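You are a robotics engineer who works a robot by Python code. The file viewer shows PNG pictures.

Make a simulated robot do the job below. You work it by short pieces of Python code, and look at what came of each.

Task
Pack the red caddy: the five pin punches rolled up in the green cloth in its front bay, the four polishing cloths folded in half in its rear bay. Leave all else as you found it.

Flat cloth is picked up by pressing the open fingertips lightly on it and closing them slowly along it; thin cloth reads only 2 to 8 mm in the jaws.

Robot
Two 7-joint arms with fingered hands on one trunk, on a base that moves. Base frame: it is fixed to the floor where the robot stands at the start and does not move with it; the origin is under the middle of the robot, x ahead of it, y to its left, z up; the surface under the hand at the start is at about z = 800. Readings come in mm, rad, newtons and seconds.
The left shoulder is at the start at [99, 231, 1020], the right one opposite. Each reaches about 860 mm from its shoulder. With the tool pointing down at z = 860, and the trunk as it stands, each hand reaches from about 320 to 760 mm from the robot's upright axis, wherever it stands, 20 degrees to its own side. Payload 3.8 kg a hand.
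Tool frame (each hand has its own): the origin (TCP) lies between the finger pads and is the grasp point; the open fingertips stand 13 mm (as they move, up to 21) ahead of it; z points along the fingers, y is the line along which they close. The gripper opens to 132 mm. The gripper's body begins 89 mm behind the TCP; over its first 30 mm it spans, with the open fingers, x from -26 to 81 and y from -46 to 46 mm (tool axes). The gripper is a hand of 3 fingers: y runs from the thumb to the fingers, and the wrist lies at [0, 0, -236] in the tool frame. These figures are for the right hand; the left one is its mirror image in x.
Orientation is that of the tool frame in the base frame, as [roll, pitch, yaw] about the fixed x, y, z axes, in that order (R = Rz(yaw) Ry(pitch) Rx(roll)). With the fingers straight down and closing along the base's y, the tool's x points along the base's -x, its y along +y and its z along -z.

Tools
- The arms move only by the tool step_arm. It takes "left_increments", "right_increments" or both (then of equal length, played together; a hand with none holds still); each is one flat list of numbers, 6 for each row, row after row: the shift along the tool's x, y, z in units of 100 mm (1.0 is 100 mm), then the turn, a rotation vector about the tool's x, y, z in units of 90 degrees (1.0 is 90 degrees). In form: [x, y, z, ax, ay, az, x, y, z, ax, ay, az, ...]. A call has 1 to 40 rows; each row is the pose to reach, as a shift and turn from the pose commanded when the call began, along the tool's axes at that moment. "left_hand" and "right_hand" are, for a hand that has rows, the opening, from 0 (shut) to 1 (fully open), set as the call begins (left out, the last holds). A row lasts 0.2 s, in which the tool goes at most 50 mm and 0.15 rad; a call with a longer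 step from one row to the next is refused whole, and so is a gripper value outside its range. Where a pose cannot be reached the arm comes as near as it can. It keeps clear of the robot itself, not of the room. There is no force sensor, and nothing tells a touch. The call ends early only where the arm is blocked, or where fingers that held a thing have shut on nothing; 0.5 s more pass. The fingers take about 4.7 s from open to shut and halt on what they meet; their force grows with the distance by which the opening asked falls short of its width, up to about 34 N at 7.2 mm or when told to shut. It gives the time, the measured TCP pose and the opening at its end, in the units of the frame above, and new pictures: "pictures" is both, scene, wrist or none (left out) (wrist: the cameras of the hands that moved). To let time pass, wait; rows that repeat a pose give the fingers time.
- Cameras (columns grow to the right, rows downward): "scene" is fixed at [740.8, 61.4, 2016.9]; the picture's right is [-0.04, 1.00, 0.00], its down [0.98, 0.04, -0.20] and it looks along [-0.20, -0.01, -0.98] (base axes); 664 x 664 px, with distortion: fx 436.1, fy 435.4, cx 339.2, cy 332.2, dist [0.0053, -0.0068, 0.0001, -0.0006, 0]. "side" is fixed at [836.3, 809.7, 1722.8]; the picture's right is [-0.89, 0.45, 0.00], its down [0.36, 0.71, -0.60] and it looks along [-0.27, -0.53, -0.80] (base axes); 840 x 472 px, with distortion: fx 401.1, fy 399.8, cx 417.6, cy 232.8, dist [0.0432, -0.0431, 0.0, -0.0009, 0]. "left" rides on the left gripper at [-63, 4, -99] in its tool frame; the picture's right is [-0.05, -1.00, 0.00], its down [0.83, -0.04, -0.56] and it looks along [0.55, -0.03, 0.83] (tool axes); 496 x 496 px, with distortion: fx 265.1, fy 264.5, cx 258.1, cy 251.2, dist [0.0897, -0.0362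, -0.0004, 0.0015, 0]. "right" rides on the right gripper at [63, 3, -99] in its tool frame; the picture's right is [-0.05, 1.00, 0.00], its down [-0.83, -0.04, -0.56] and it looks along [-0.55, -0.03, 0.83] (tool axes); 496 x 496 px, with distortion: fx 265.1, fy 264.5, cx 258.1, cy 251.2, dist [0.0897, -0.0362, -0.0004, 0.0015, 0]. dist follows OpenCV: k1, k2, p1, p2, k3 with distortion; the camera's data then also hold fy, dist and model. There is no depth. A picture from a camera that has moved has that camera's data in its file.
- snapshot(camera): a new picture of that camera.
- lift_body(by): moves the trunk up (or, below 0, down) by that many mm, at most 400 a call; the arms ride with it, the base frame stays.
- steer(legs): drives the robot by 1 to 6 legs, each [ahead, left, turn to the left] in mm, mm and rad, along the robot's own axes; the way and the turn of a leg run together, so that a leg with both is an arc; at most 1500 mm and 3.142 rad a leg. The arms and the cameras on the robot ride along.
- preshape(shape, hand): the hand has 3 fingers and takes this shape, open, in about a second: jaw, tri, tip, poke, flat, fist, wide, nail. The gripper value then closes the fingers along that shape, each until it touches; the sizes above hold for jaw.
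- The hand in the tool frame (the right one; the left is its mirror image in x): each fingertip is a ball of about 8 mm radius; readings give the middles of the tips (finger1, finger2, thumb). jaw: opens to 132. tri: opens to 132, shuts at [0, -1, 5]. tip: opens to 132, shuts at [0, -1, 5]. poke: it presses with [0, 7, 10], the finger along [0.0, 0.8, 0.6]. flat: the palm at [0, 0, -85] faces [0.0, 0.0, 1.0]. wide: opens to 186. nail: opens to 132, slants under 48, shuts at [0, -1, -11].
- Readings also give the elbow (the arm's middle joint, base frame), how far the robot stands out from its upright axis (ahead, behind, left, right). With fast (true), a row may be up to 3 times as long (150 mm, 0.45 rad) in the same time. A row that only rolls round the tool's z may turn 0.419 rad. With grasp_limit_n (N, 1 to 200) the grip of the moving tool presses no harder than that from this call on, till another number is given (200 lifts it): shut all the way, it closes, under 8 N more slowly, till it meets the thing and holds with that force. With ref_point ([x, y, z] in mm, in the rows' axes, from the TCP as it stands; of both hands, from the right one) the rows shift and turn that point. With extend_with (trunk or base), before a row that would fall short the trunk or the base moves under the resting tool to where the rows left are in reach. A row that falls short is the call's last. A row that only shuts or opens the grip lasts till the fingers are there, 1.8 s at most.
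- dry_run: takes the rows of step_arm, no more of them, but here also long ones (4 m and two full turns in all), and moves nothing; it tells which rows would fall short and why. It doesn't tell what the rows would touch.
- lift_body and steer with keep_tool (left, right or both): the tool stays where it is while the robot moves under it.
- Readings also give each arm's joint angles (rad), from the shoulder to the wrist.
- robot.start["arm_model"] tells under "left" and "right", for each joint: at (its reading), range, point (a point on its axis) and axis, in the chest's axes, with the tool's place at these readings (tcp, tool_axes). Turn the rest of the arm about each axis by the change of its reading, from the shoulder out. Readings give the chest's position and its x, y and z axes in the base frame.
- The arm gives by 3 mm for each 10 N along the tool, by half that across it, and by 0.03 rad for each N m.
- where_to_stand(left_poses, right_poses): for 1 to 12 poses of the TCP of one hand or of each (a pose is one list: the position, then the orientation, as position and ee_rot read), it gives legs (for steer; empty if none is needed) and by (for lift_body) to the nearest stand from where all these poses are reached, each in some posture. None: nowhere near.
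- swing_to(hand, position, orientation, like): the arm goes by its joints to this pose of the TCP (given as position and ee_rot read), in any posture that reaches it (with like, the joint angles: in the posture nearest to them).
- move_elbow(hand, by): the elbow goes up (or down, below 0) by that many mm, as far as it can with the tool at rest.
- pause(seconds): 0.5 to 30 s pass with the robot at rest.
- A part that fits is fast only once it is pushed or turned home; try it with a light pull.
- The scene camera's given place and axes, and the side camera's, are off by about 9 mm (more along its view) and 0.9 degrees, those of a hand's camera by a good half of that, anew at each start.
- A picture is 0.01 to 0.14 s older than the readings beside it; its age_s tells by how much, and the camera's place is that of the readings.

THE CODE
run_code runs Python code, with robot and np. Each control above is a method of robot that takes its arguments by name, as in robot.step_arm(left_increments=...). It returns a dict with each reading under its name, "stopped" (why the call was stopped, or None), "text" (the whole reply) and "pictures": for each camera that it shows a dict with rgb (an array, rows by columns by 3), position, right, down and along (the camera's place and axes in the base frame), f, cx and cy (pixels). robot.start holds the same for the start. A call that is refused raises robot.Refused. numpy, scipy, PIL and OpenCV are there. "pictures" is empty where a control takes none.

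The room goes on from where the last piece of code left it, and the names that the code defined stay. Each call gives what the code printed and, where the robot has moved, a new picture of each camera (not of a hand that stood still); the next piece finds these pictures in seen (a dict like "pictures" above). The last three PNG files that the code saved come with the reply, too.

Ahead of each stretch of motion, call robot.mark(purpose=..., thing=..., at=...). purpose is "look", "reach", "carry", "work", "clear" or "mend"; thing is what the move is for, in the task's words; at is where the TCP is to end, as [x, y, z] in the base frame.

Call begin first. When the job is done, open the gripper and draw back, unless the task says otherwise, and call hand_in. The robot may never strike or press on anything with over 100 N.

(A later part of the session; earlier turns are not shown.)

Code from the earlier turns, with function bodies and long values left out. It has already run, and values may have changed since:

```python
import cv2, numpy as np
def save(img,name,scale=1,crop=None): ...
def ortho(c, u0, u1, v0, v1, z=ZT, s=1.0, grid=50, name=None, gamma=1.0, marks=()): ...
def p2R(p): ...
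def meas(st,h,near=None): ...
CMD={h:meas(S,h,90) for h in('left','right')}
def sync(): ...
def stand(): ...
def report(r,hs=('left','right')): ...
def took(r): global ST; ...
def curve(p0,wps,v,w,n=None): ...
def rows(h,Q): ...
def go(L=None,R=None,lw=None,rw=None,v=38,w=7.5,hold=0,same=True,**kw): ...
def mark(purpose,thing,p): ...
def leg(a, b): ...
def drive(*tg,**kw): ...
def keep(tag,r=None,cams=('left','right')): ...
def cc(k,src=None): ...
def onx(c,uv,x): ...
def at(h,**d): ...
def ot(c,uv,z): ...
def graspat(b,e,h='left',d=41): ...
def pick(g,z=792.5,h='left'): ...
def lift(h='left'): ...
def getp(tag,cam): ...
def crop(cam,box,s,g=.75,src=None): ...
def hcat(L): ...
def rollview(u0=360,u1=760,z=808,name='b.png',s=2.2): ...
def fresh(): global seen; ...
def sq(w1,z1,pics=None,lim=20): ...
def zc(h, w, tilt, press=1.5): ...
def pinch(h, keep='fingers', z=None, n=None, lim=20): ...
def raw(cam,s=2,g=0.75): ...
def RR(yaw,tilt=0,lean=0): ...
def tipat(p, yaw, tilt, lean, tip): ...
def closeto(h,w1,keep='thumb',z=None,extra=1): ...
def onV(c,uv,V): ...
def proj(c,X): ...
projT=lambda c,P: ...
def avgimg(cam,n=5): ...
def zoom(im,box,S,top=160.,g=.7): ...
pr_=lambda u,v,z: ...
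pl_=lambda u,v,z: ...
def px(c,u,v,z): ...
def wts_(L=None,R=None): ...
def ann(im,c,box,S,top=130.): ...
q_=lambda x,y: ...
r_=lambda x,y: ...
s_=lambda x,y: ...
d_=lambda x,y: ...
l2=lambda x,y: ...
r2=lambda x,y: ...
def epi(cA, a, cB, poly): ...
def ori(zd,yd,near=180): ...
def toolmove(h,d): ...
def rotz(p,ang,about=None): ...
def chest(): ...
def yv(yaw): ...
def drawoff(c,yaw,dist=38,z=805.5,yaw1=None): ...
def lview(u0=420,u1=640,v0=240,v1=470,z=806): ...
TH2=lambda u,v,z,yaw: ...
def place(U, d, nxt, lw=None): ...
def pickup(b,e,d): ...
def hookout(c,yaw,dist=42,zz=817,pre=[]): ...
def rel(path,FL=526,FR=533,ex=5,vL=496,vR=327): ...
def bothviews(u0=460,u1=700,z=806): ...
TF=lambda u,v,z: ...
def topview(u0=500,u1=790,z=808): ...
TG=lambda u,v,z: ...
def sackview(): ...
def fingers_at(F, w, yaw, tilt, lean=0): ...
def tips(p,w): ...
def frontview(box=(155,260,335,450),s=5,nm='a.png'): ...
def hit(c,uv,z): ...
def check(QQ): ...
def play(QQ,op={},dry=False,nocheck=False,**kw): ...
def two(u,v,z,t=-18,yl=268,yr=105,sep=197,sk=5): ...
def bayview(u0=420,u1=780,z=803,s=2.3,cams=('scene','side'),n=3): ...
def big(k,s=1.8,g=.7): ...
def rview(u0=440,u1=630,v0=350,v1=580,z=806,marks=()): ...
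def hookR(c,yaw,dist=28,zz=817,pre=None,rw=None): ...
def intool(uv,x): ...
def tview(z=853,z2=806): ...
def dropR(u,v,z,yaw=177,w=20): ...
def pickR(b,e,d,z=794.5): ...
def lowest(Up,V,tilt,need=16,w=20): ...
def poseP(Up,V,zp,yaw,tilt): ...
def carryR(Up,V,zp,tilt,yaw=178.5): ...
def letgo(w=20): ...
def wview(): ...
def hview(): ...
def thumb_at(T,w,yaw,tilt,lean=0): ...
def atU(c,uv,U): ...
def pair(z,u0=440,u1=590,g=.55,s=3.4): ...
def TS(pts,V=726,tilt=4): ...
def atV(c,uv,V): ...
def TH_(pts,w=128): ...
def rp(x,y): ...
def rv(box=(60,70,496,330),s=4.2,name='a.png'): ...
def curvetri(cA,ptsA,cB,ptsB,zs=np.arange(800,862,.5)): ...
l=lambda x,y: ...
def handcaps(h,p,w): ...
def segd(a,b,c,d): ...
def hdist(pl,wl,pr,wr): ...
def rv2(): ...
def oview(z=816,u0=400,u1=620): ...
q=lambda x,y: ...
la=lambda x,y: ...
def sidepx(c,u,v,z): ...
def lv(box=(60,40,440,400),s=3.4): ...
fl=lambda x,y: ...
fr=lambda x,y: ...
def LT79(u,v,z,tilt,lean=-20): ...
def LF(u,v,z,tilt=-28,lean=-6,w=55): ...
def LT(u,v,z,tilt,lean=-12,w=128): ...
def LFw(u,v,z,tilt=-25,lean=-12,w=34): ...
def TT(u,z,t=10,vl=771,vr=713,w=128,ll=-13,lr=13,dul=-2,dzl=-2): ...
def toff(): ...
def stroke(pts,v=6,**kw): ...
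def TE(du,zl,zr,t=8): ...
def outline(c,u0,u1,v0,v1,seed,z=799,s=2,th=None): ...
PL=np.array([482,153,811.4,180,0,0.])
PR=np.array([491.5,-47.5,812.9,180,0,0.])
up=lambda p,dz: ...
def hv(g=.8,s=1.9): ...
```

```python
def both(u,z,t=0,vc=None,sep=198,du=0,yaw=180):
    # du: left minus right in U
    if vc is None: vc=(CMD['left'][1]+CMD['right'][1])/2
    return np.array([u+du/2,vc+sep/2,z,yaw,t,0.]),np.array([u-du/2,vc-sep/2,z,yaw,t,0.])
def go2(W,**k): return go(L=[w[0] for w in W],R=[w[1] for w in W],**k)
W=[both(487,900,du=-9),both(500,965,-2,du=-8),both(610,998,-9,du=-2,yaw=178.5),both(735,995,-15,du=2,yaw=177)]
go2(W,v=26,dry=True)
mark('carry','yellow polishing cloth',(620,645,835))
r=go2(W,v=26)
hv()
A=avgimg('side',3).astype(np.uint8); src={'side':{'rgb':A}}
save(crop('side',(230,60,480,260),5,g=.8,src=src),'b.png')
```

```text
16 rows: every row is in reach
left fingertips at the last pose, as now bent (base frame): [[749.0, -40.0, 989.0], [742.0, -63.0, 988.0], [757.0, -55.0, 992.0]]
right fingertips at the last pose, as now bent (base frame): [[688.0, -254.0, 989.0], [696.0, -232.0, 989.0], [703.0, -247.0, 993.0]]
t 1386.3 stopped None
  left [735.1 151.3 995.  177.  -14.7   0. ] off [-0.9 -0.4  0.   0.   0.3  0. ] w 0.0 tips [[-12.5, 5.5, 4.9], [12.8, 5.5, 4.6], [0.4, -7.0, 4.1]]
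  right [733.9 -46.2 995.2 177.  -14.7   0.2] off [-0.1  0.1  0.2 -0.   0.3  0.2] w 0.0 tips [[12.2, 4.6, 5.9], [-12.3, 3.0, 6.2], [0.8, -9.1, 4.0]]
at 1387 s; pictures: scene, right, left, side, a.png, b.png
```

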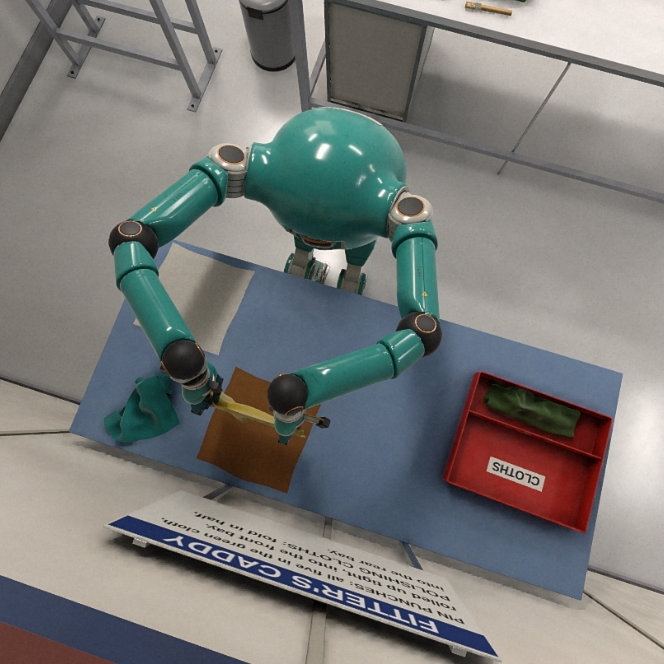

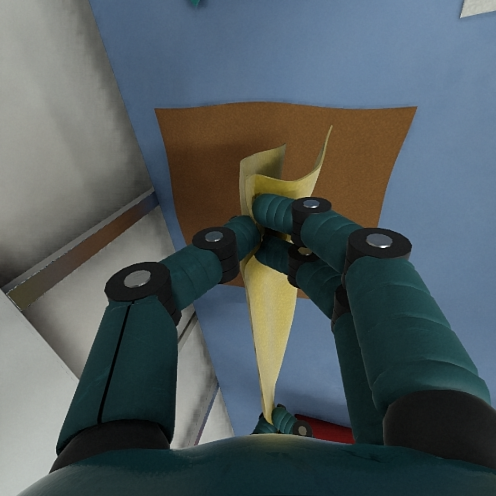

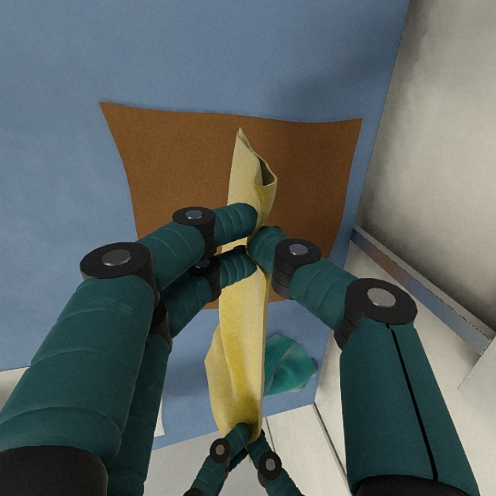

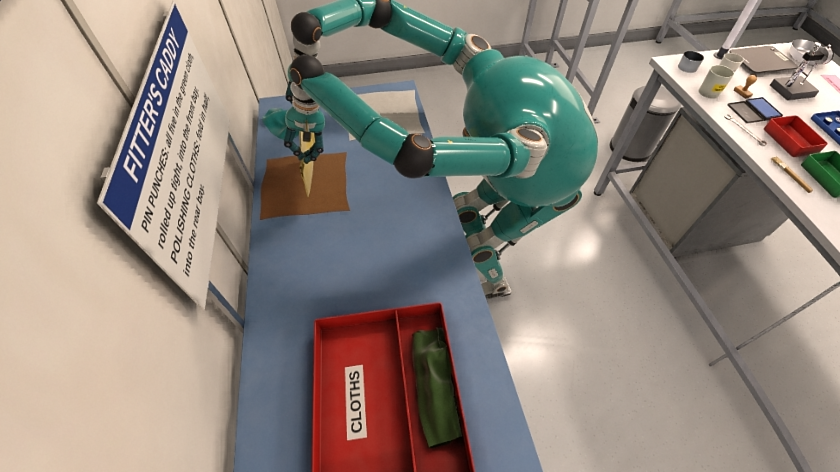

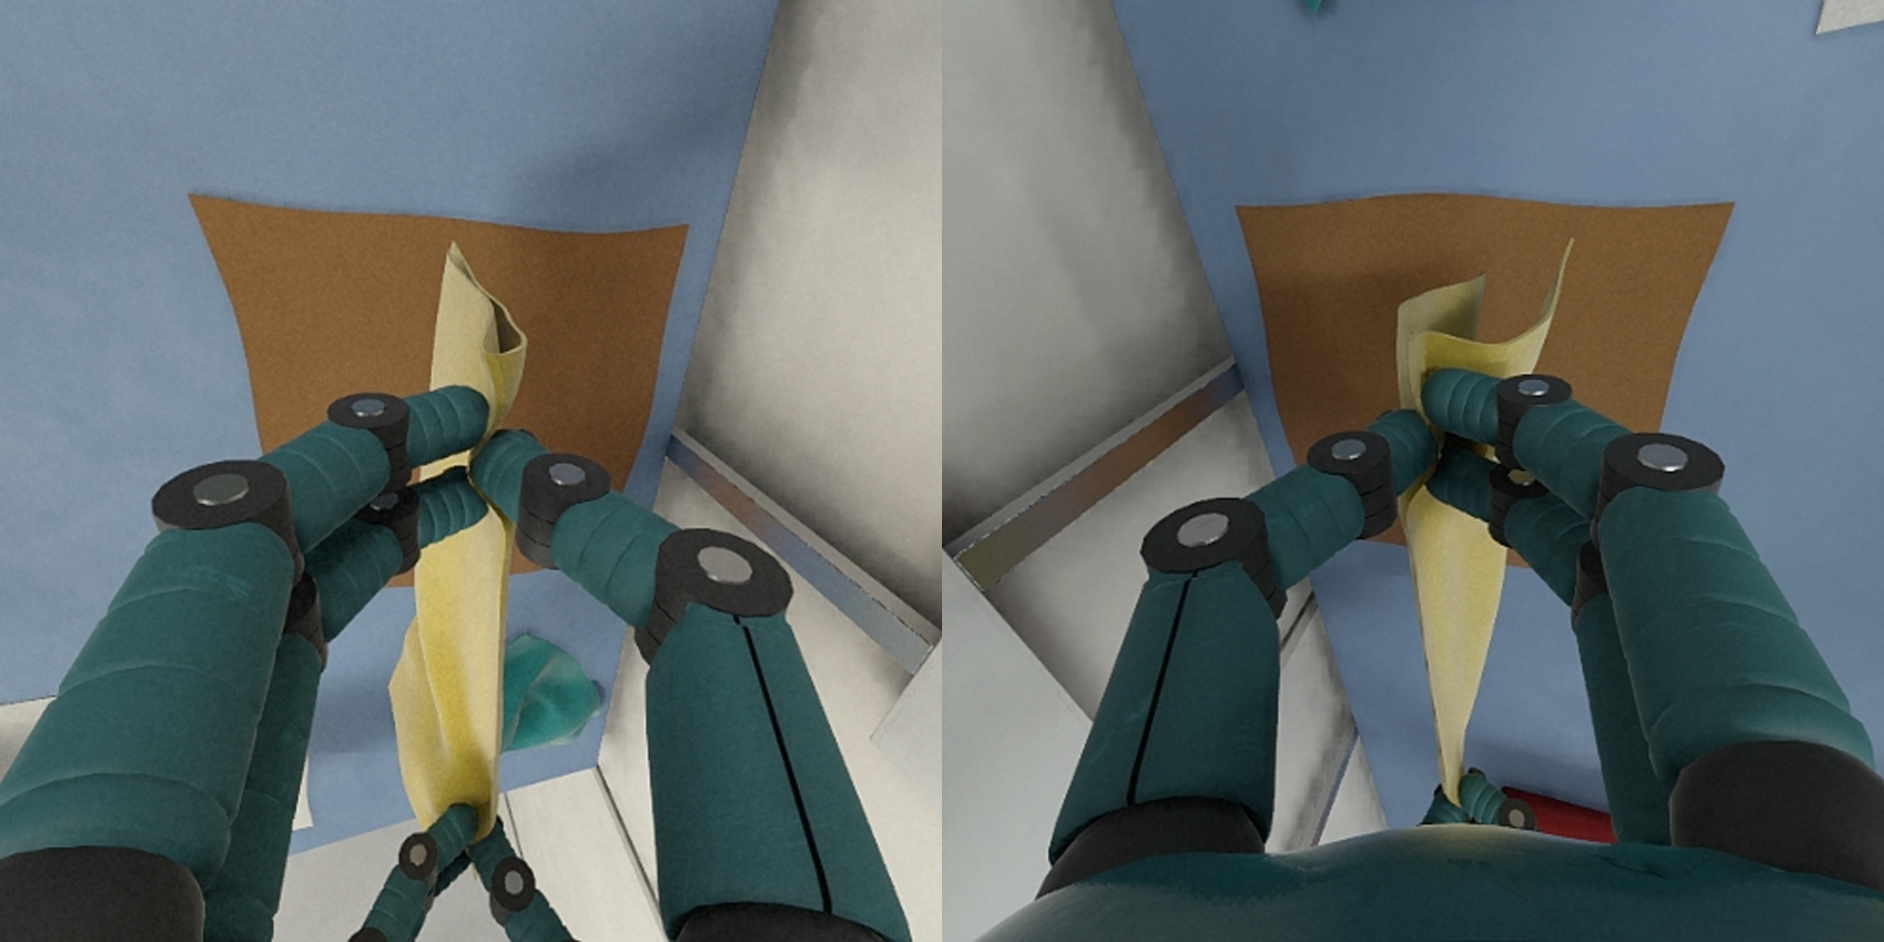

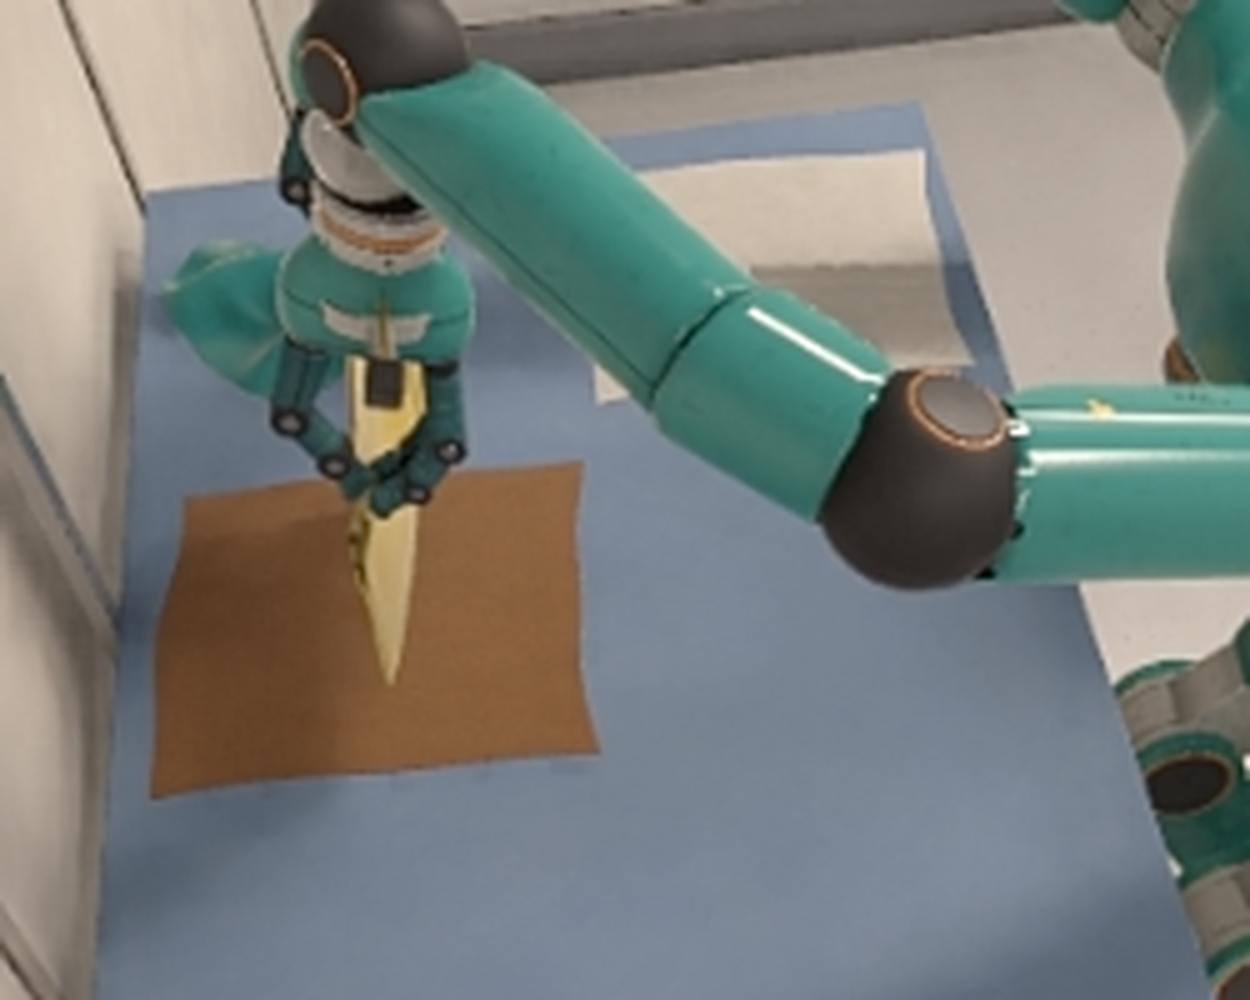

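```python
r=drive((86,734,0))
fresh()
save(hcat([ortho(cc(h),540,800,540,950,z=852,s=2.3,grid=20,gamma=.8) for h in ('left','right')]),'a.png')
def bv():
    A=avgimg('side',3).astype(np.uint8); B=avgimg('scene',3).astype(np.uint8); src={'side':{'rgb':A},'scene':{'rgb':B}}
    save(hcat([crop('side',(295,290,465,472),5,g=.7,src=src),crop('scene',(435,380,625,545),5.4,g=.7,src=src)]),'b.png')
bv()
```

```text
stand [ 80.1 730.7   0.8]
t 1393.4 stopped None
  left [727.9 840.2 994.5 177.5 -14.8   0.1] off [0. 0. 0. 0. 0. 0.] w 0.0 tips [[-12.5, 5.5, 4.9], [12.8, 5.5, 4.6], [0.4, -7.0, 4.1]]
  right [728.5 642.6 995.3 177.4 -14.7   0.3] off [0. 0. 0. 0. 0. 0.] w 0.0 tips [[12.2, 4.6, 5.9], [-12.3, 3.0, 6.2], [0.8, -9.1, 4.0]]
at 1393 s; pictures: scene, right, left, side, a.png, b.png
```

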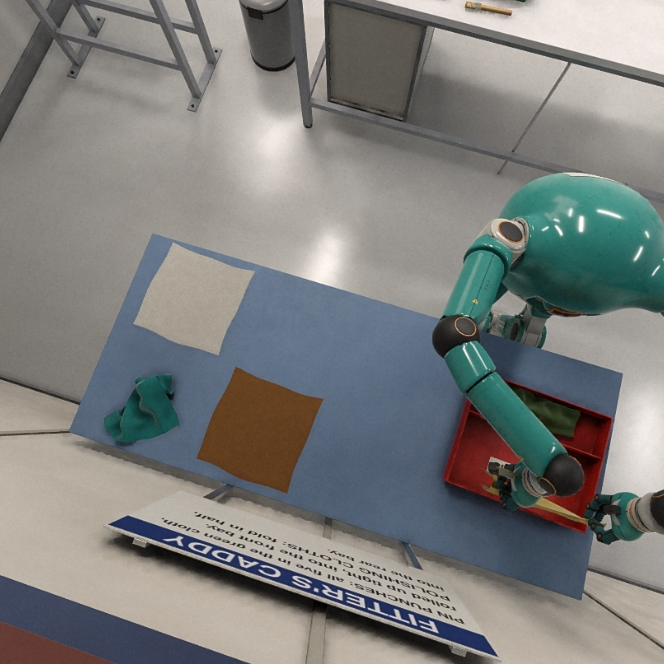

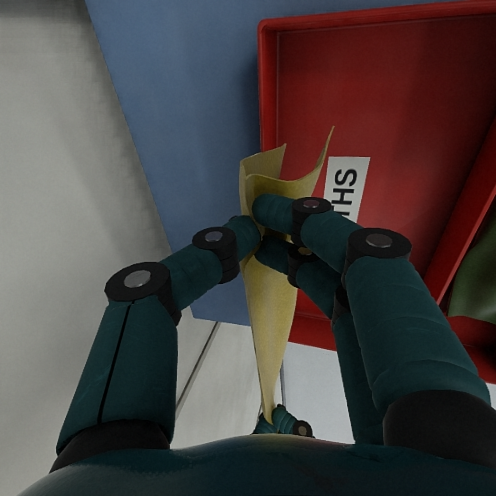

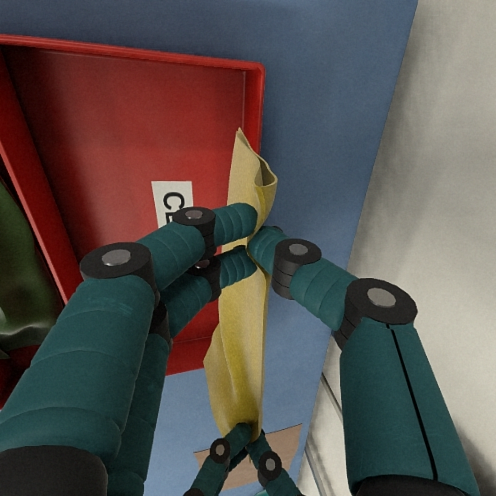

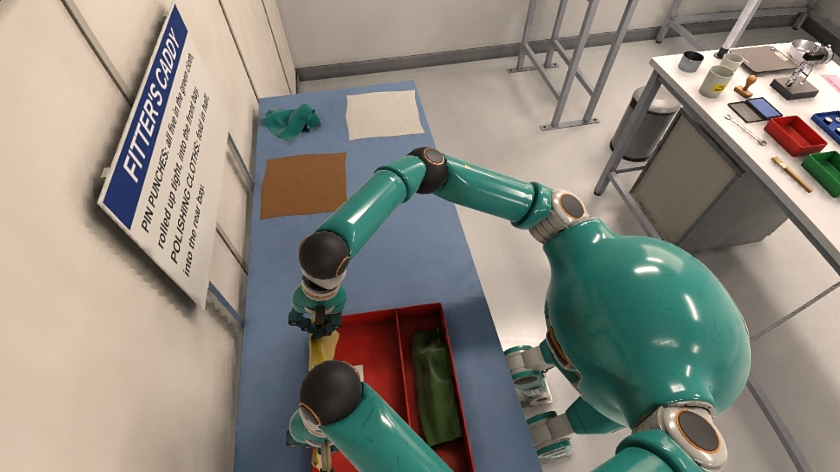

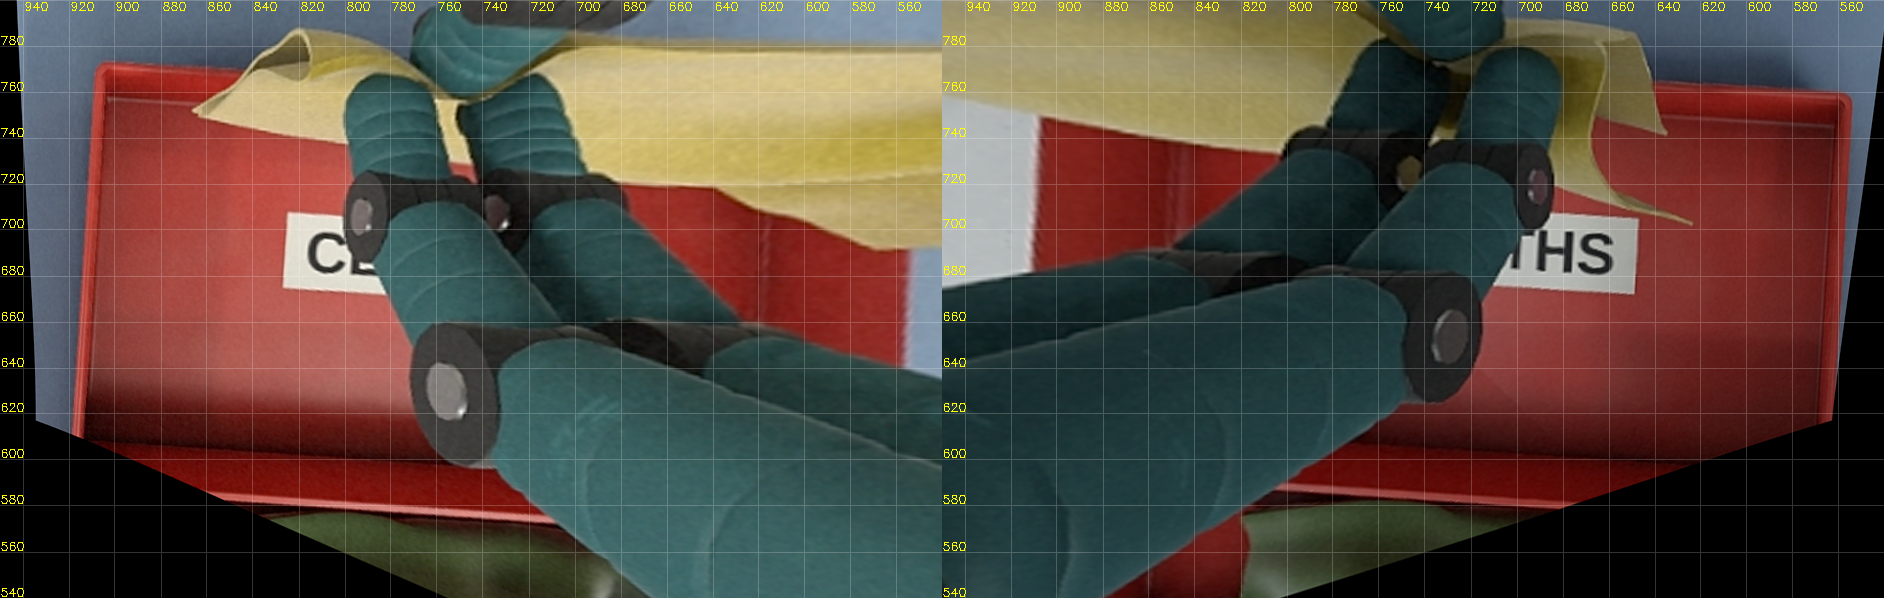

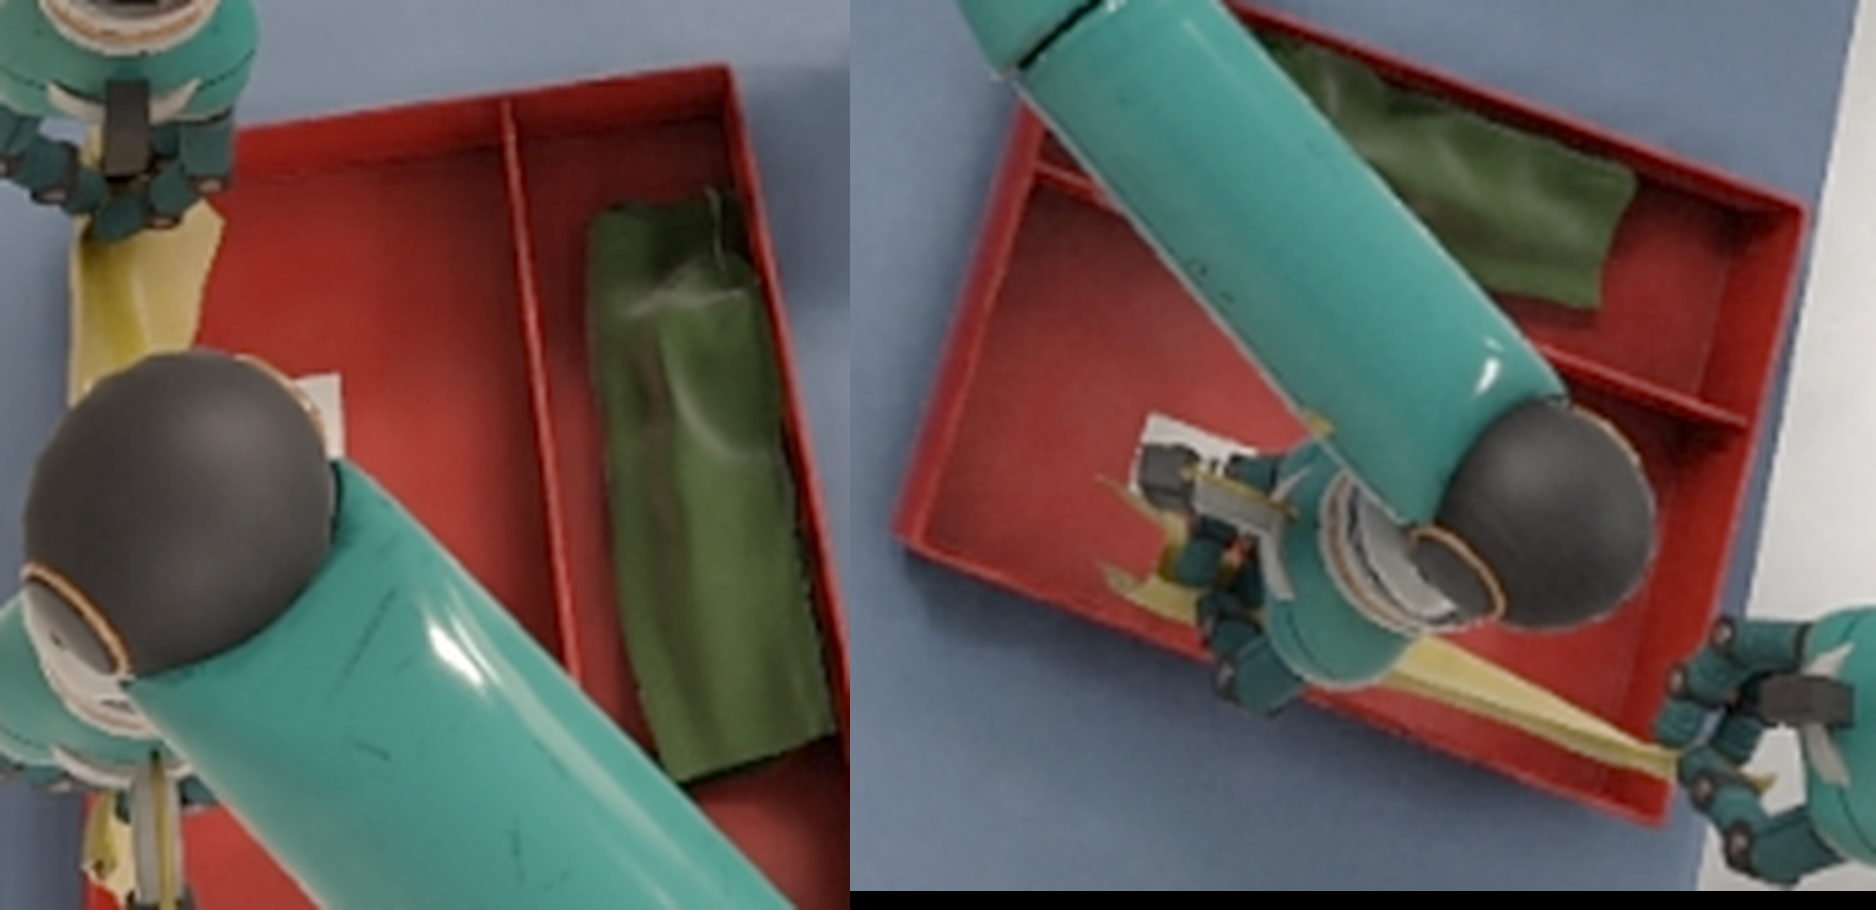

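```python
k=dict(vc=737,du=5,yaw=177)
W=[both(775,982,-22,**k),both(790,955,-25,**k),both(755,938,-23,**k),both(715,915,-20,**k)]
go2(W,v=16,dry=True)
r=go2(W,v=16)
hv(); bv()
```

```text
13 rows: every row is in reach
left fingertips at the last pose, as now bent (base frame): [[916.0, 623.0, 909.0], [910.0, 600.0, 908.0], [924.0, 608.0, 913.0]]
right fingertips at the last pose, as now bent (base frame): [[852.0, 411.0, 908.0], [861.0, 433.0, 908.0], [867.0, 418.0, 914.0]]
t 1396.6 stopped None
  left [717.6 835.1 915.2 177.1 -20.1  -0. ] off [ 0.1 -0.9  0.2  0.1 -0.1 -0. ] w 0.0 tips [[-12.5, 5.5, 4.9], [12.8, 5.5, 4.6], [-0.7, -5.5, 3.6]]
  right [712.7 638.  914.6 177.2 -20.2  -0.1] off [ 0.2  0.  -0.4  0.2 -0.2 -0.1] w 0.0 tips [[12.2, 4.6, 5.9], [-12.3, 3.0, 6.2], [0.8, -9.1, 4.0]]
at 1397 s; pictures: scene, right, left, side, a.png, b.png
```

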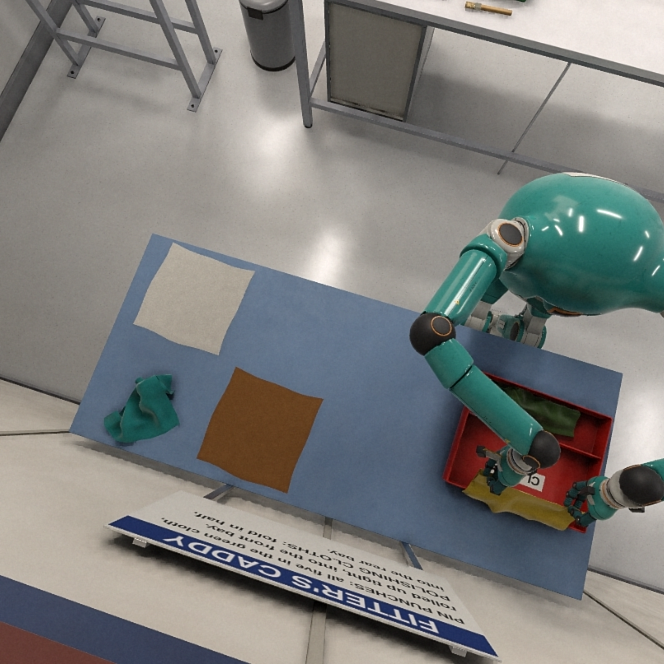

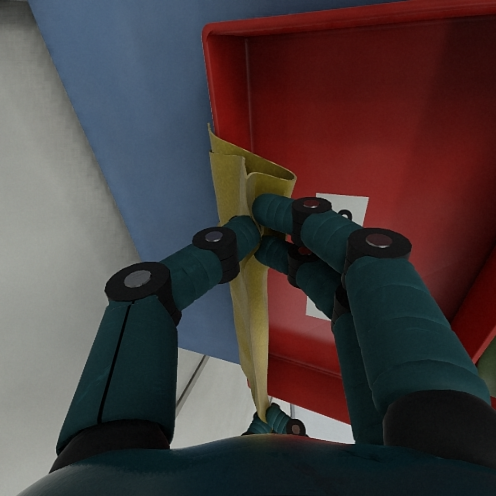

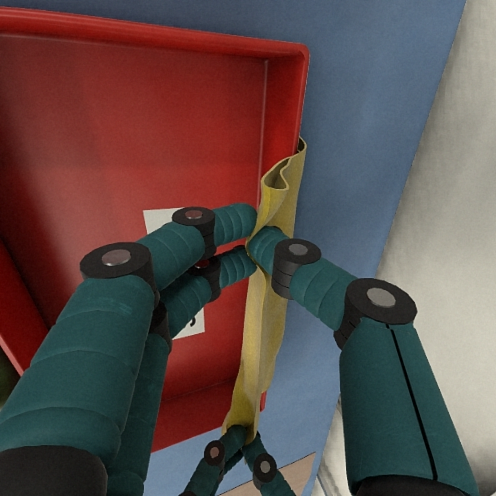

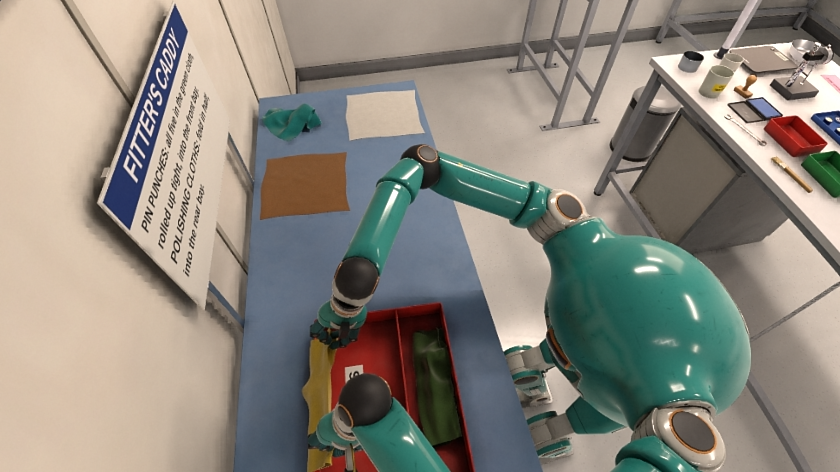

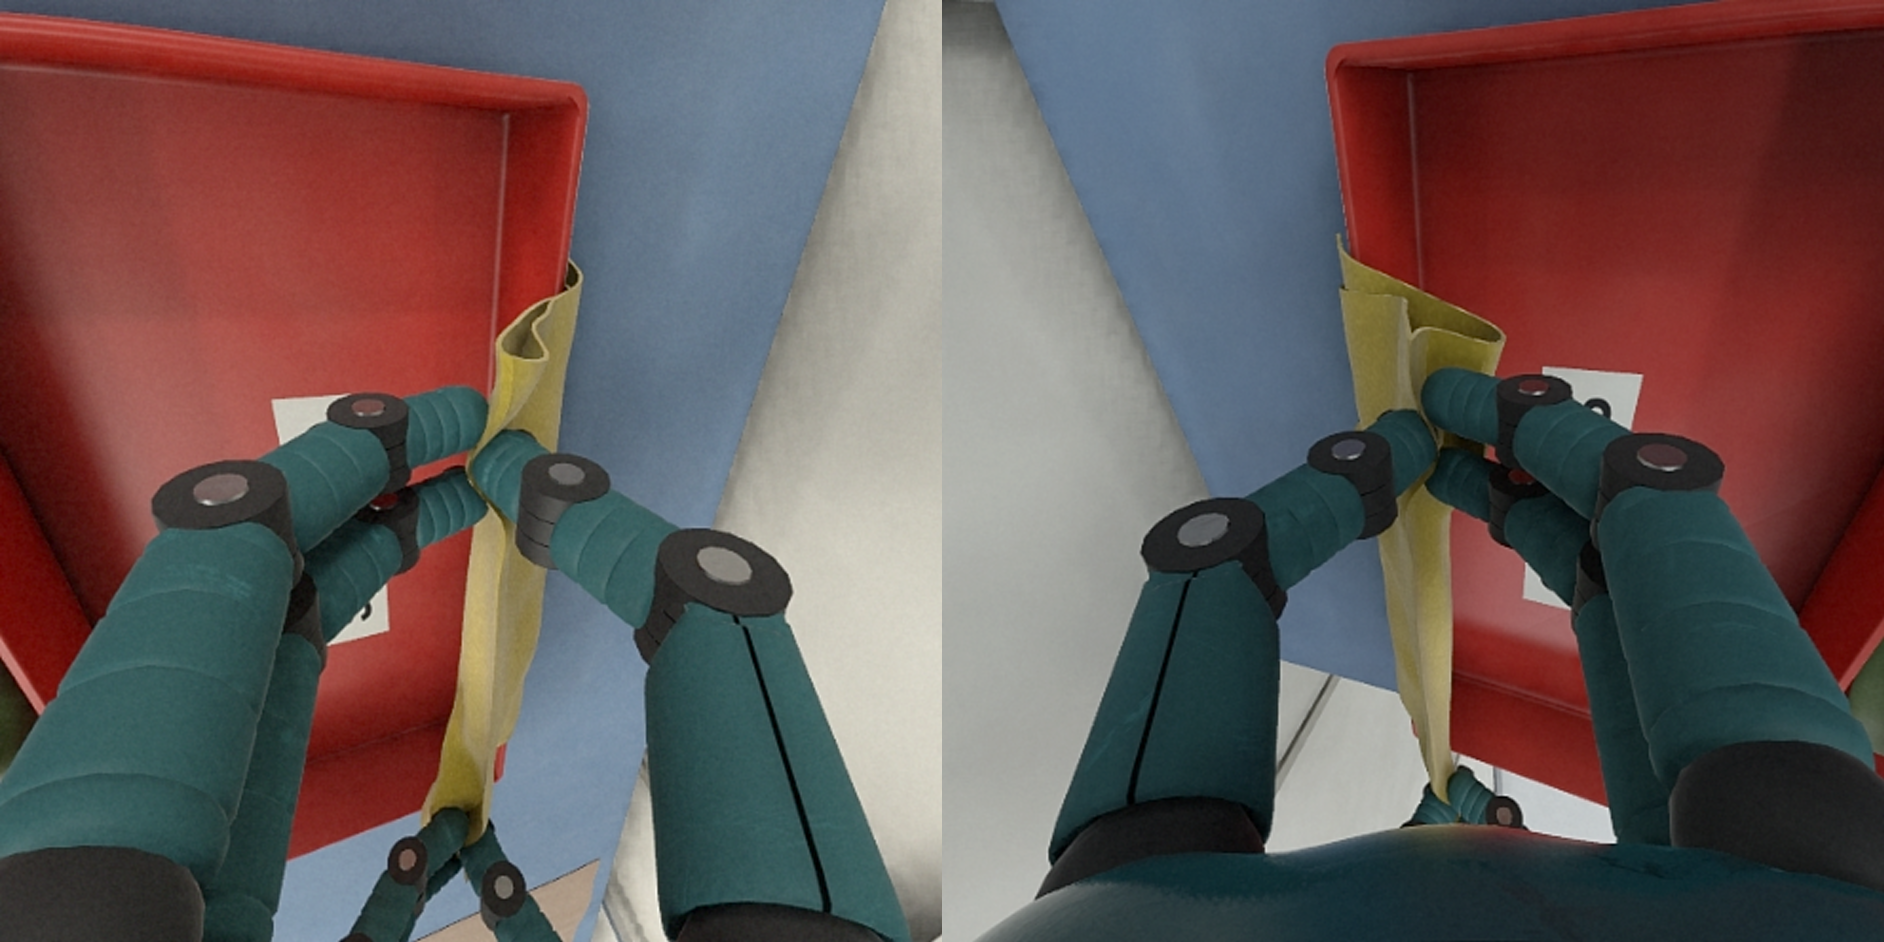

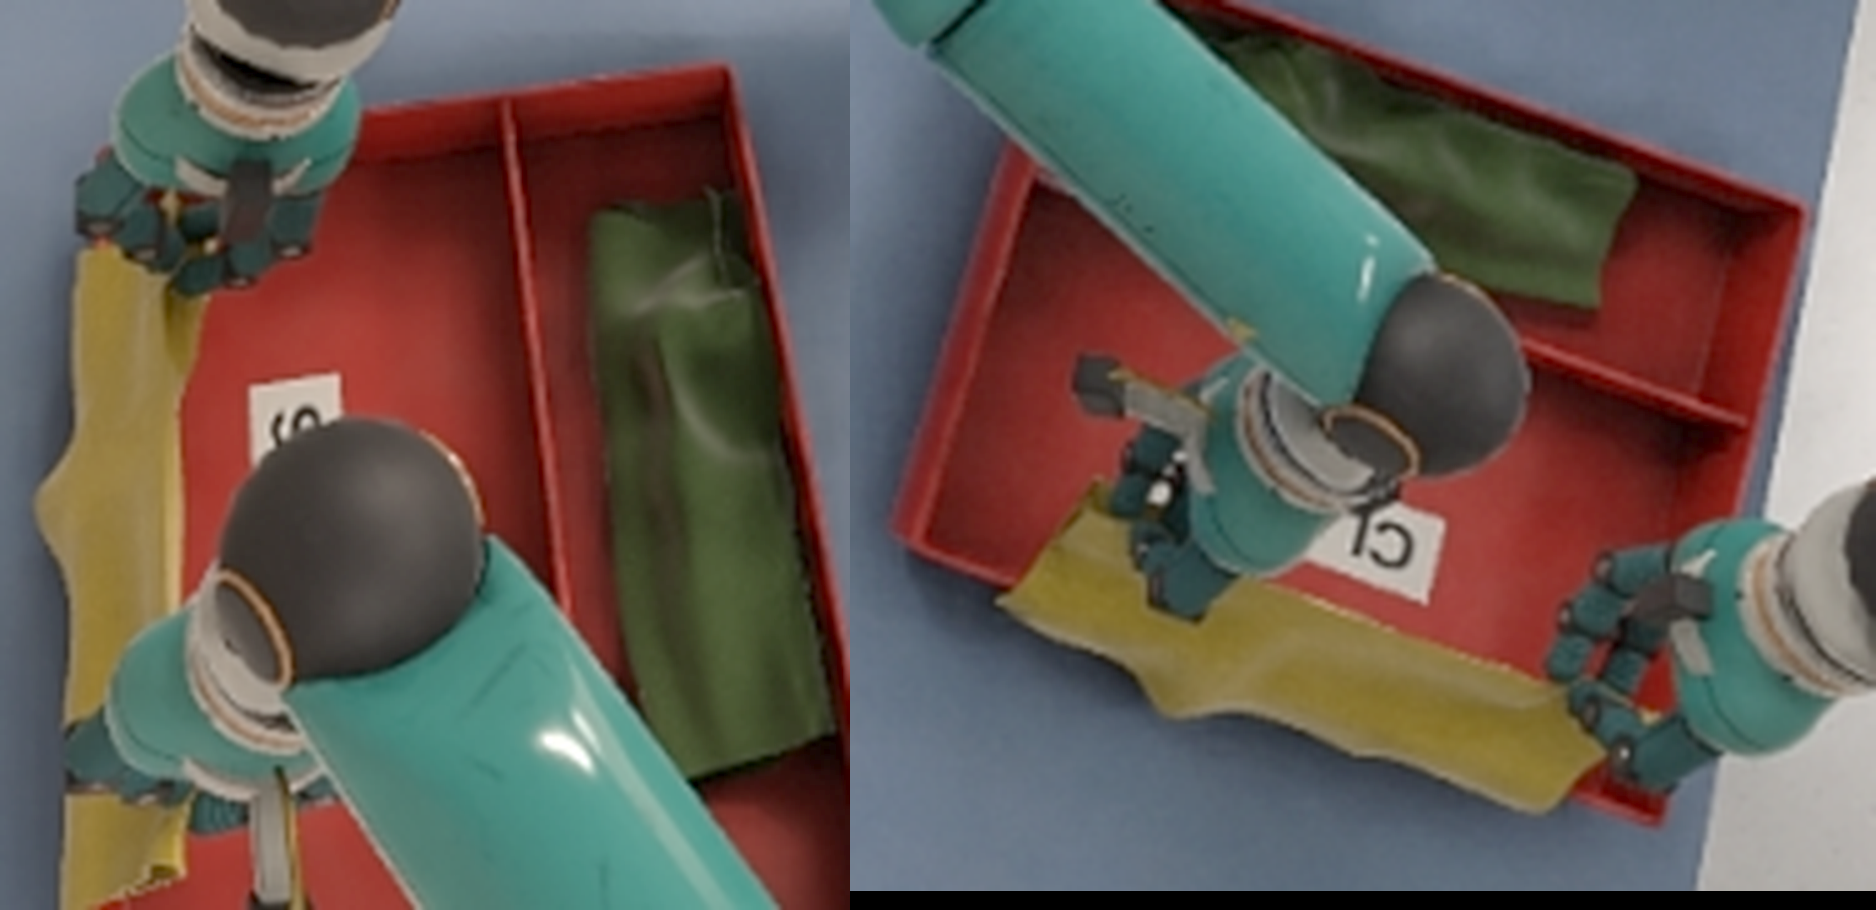

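```python
W=[both(690,882,-18,**k),both(665,853,-16,**k),both(642,838,-15,**k)]
r=go2(W,v=13)
hv(); bv()
```

```text
t 1399.4 stopped None
  left [644.7 835.5 838.  176.8 -15.4  -0.1] off [ 0.2 -0.5 -0.  -0.2 -0.4 -0.1] w 0.0 tips [[-12.5, 5.5, 4.9], [12.8, 5.5, 4.6], [-0.7, -5.5, 3.6]]
  right [639.2 638.4 837.6 177.  -15.1  -0.1] off [-0.3  0.4 -0.4 -0.  -0.1 -0.1] w 0.0 tips [[12.2, 4.6, 5.9], [-12.3, 3.0, 6.2], [0.8, -9.1, 4.0]]
at 1399 s; pictures: scene, right, left, side, a.png, b.png
```

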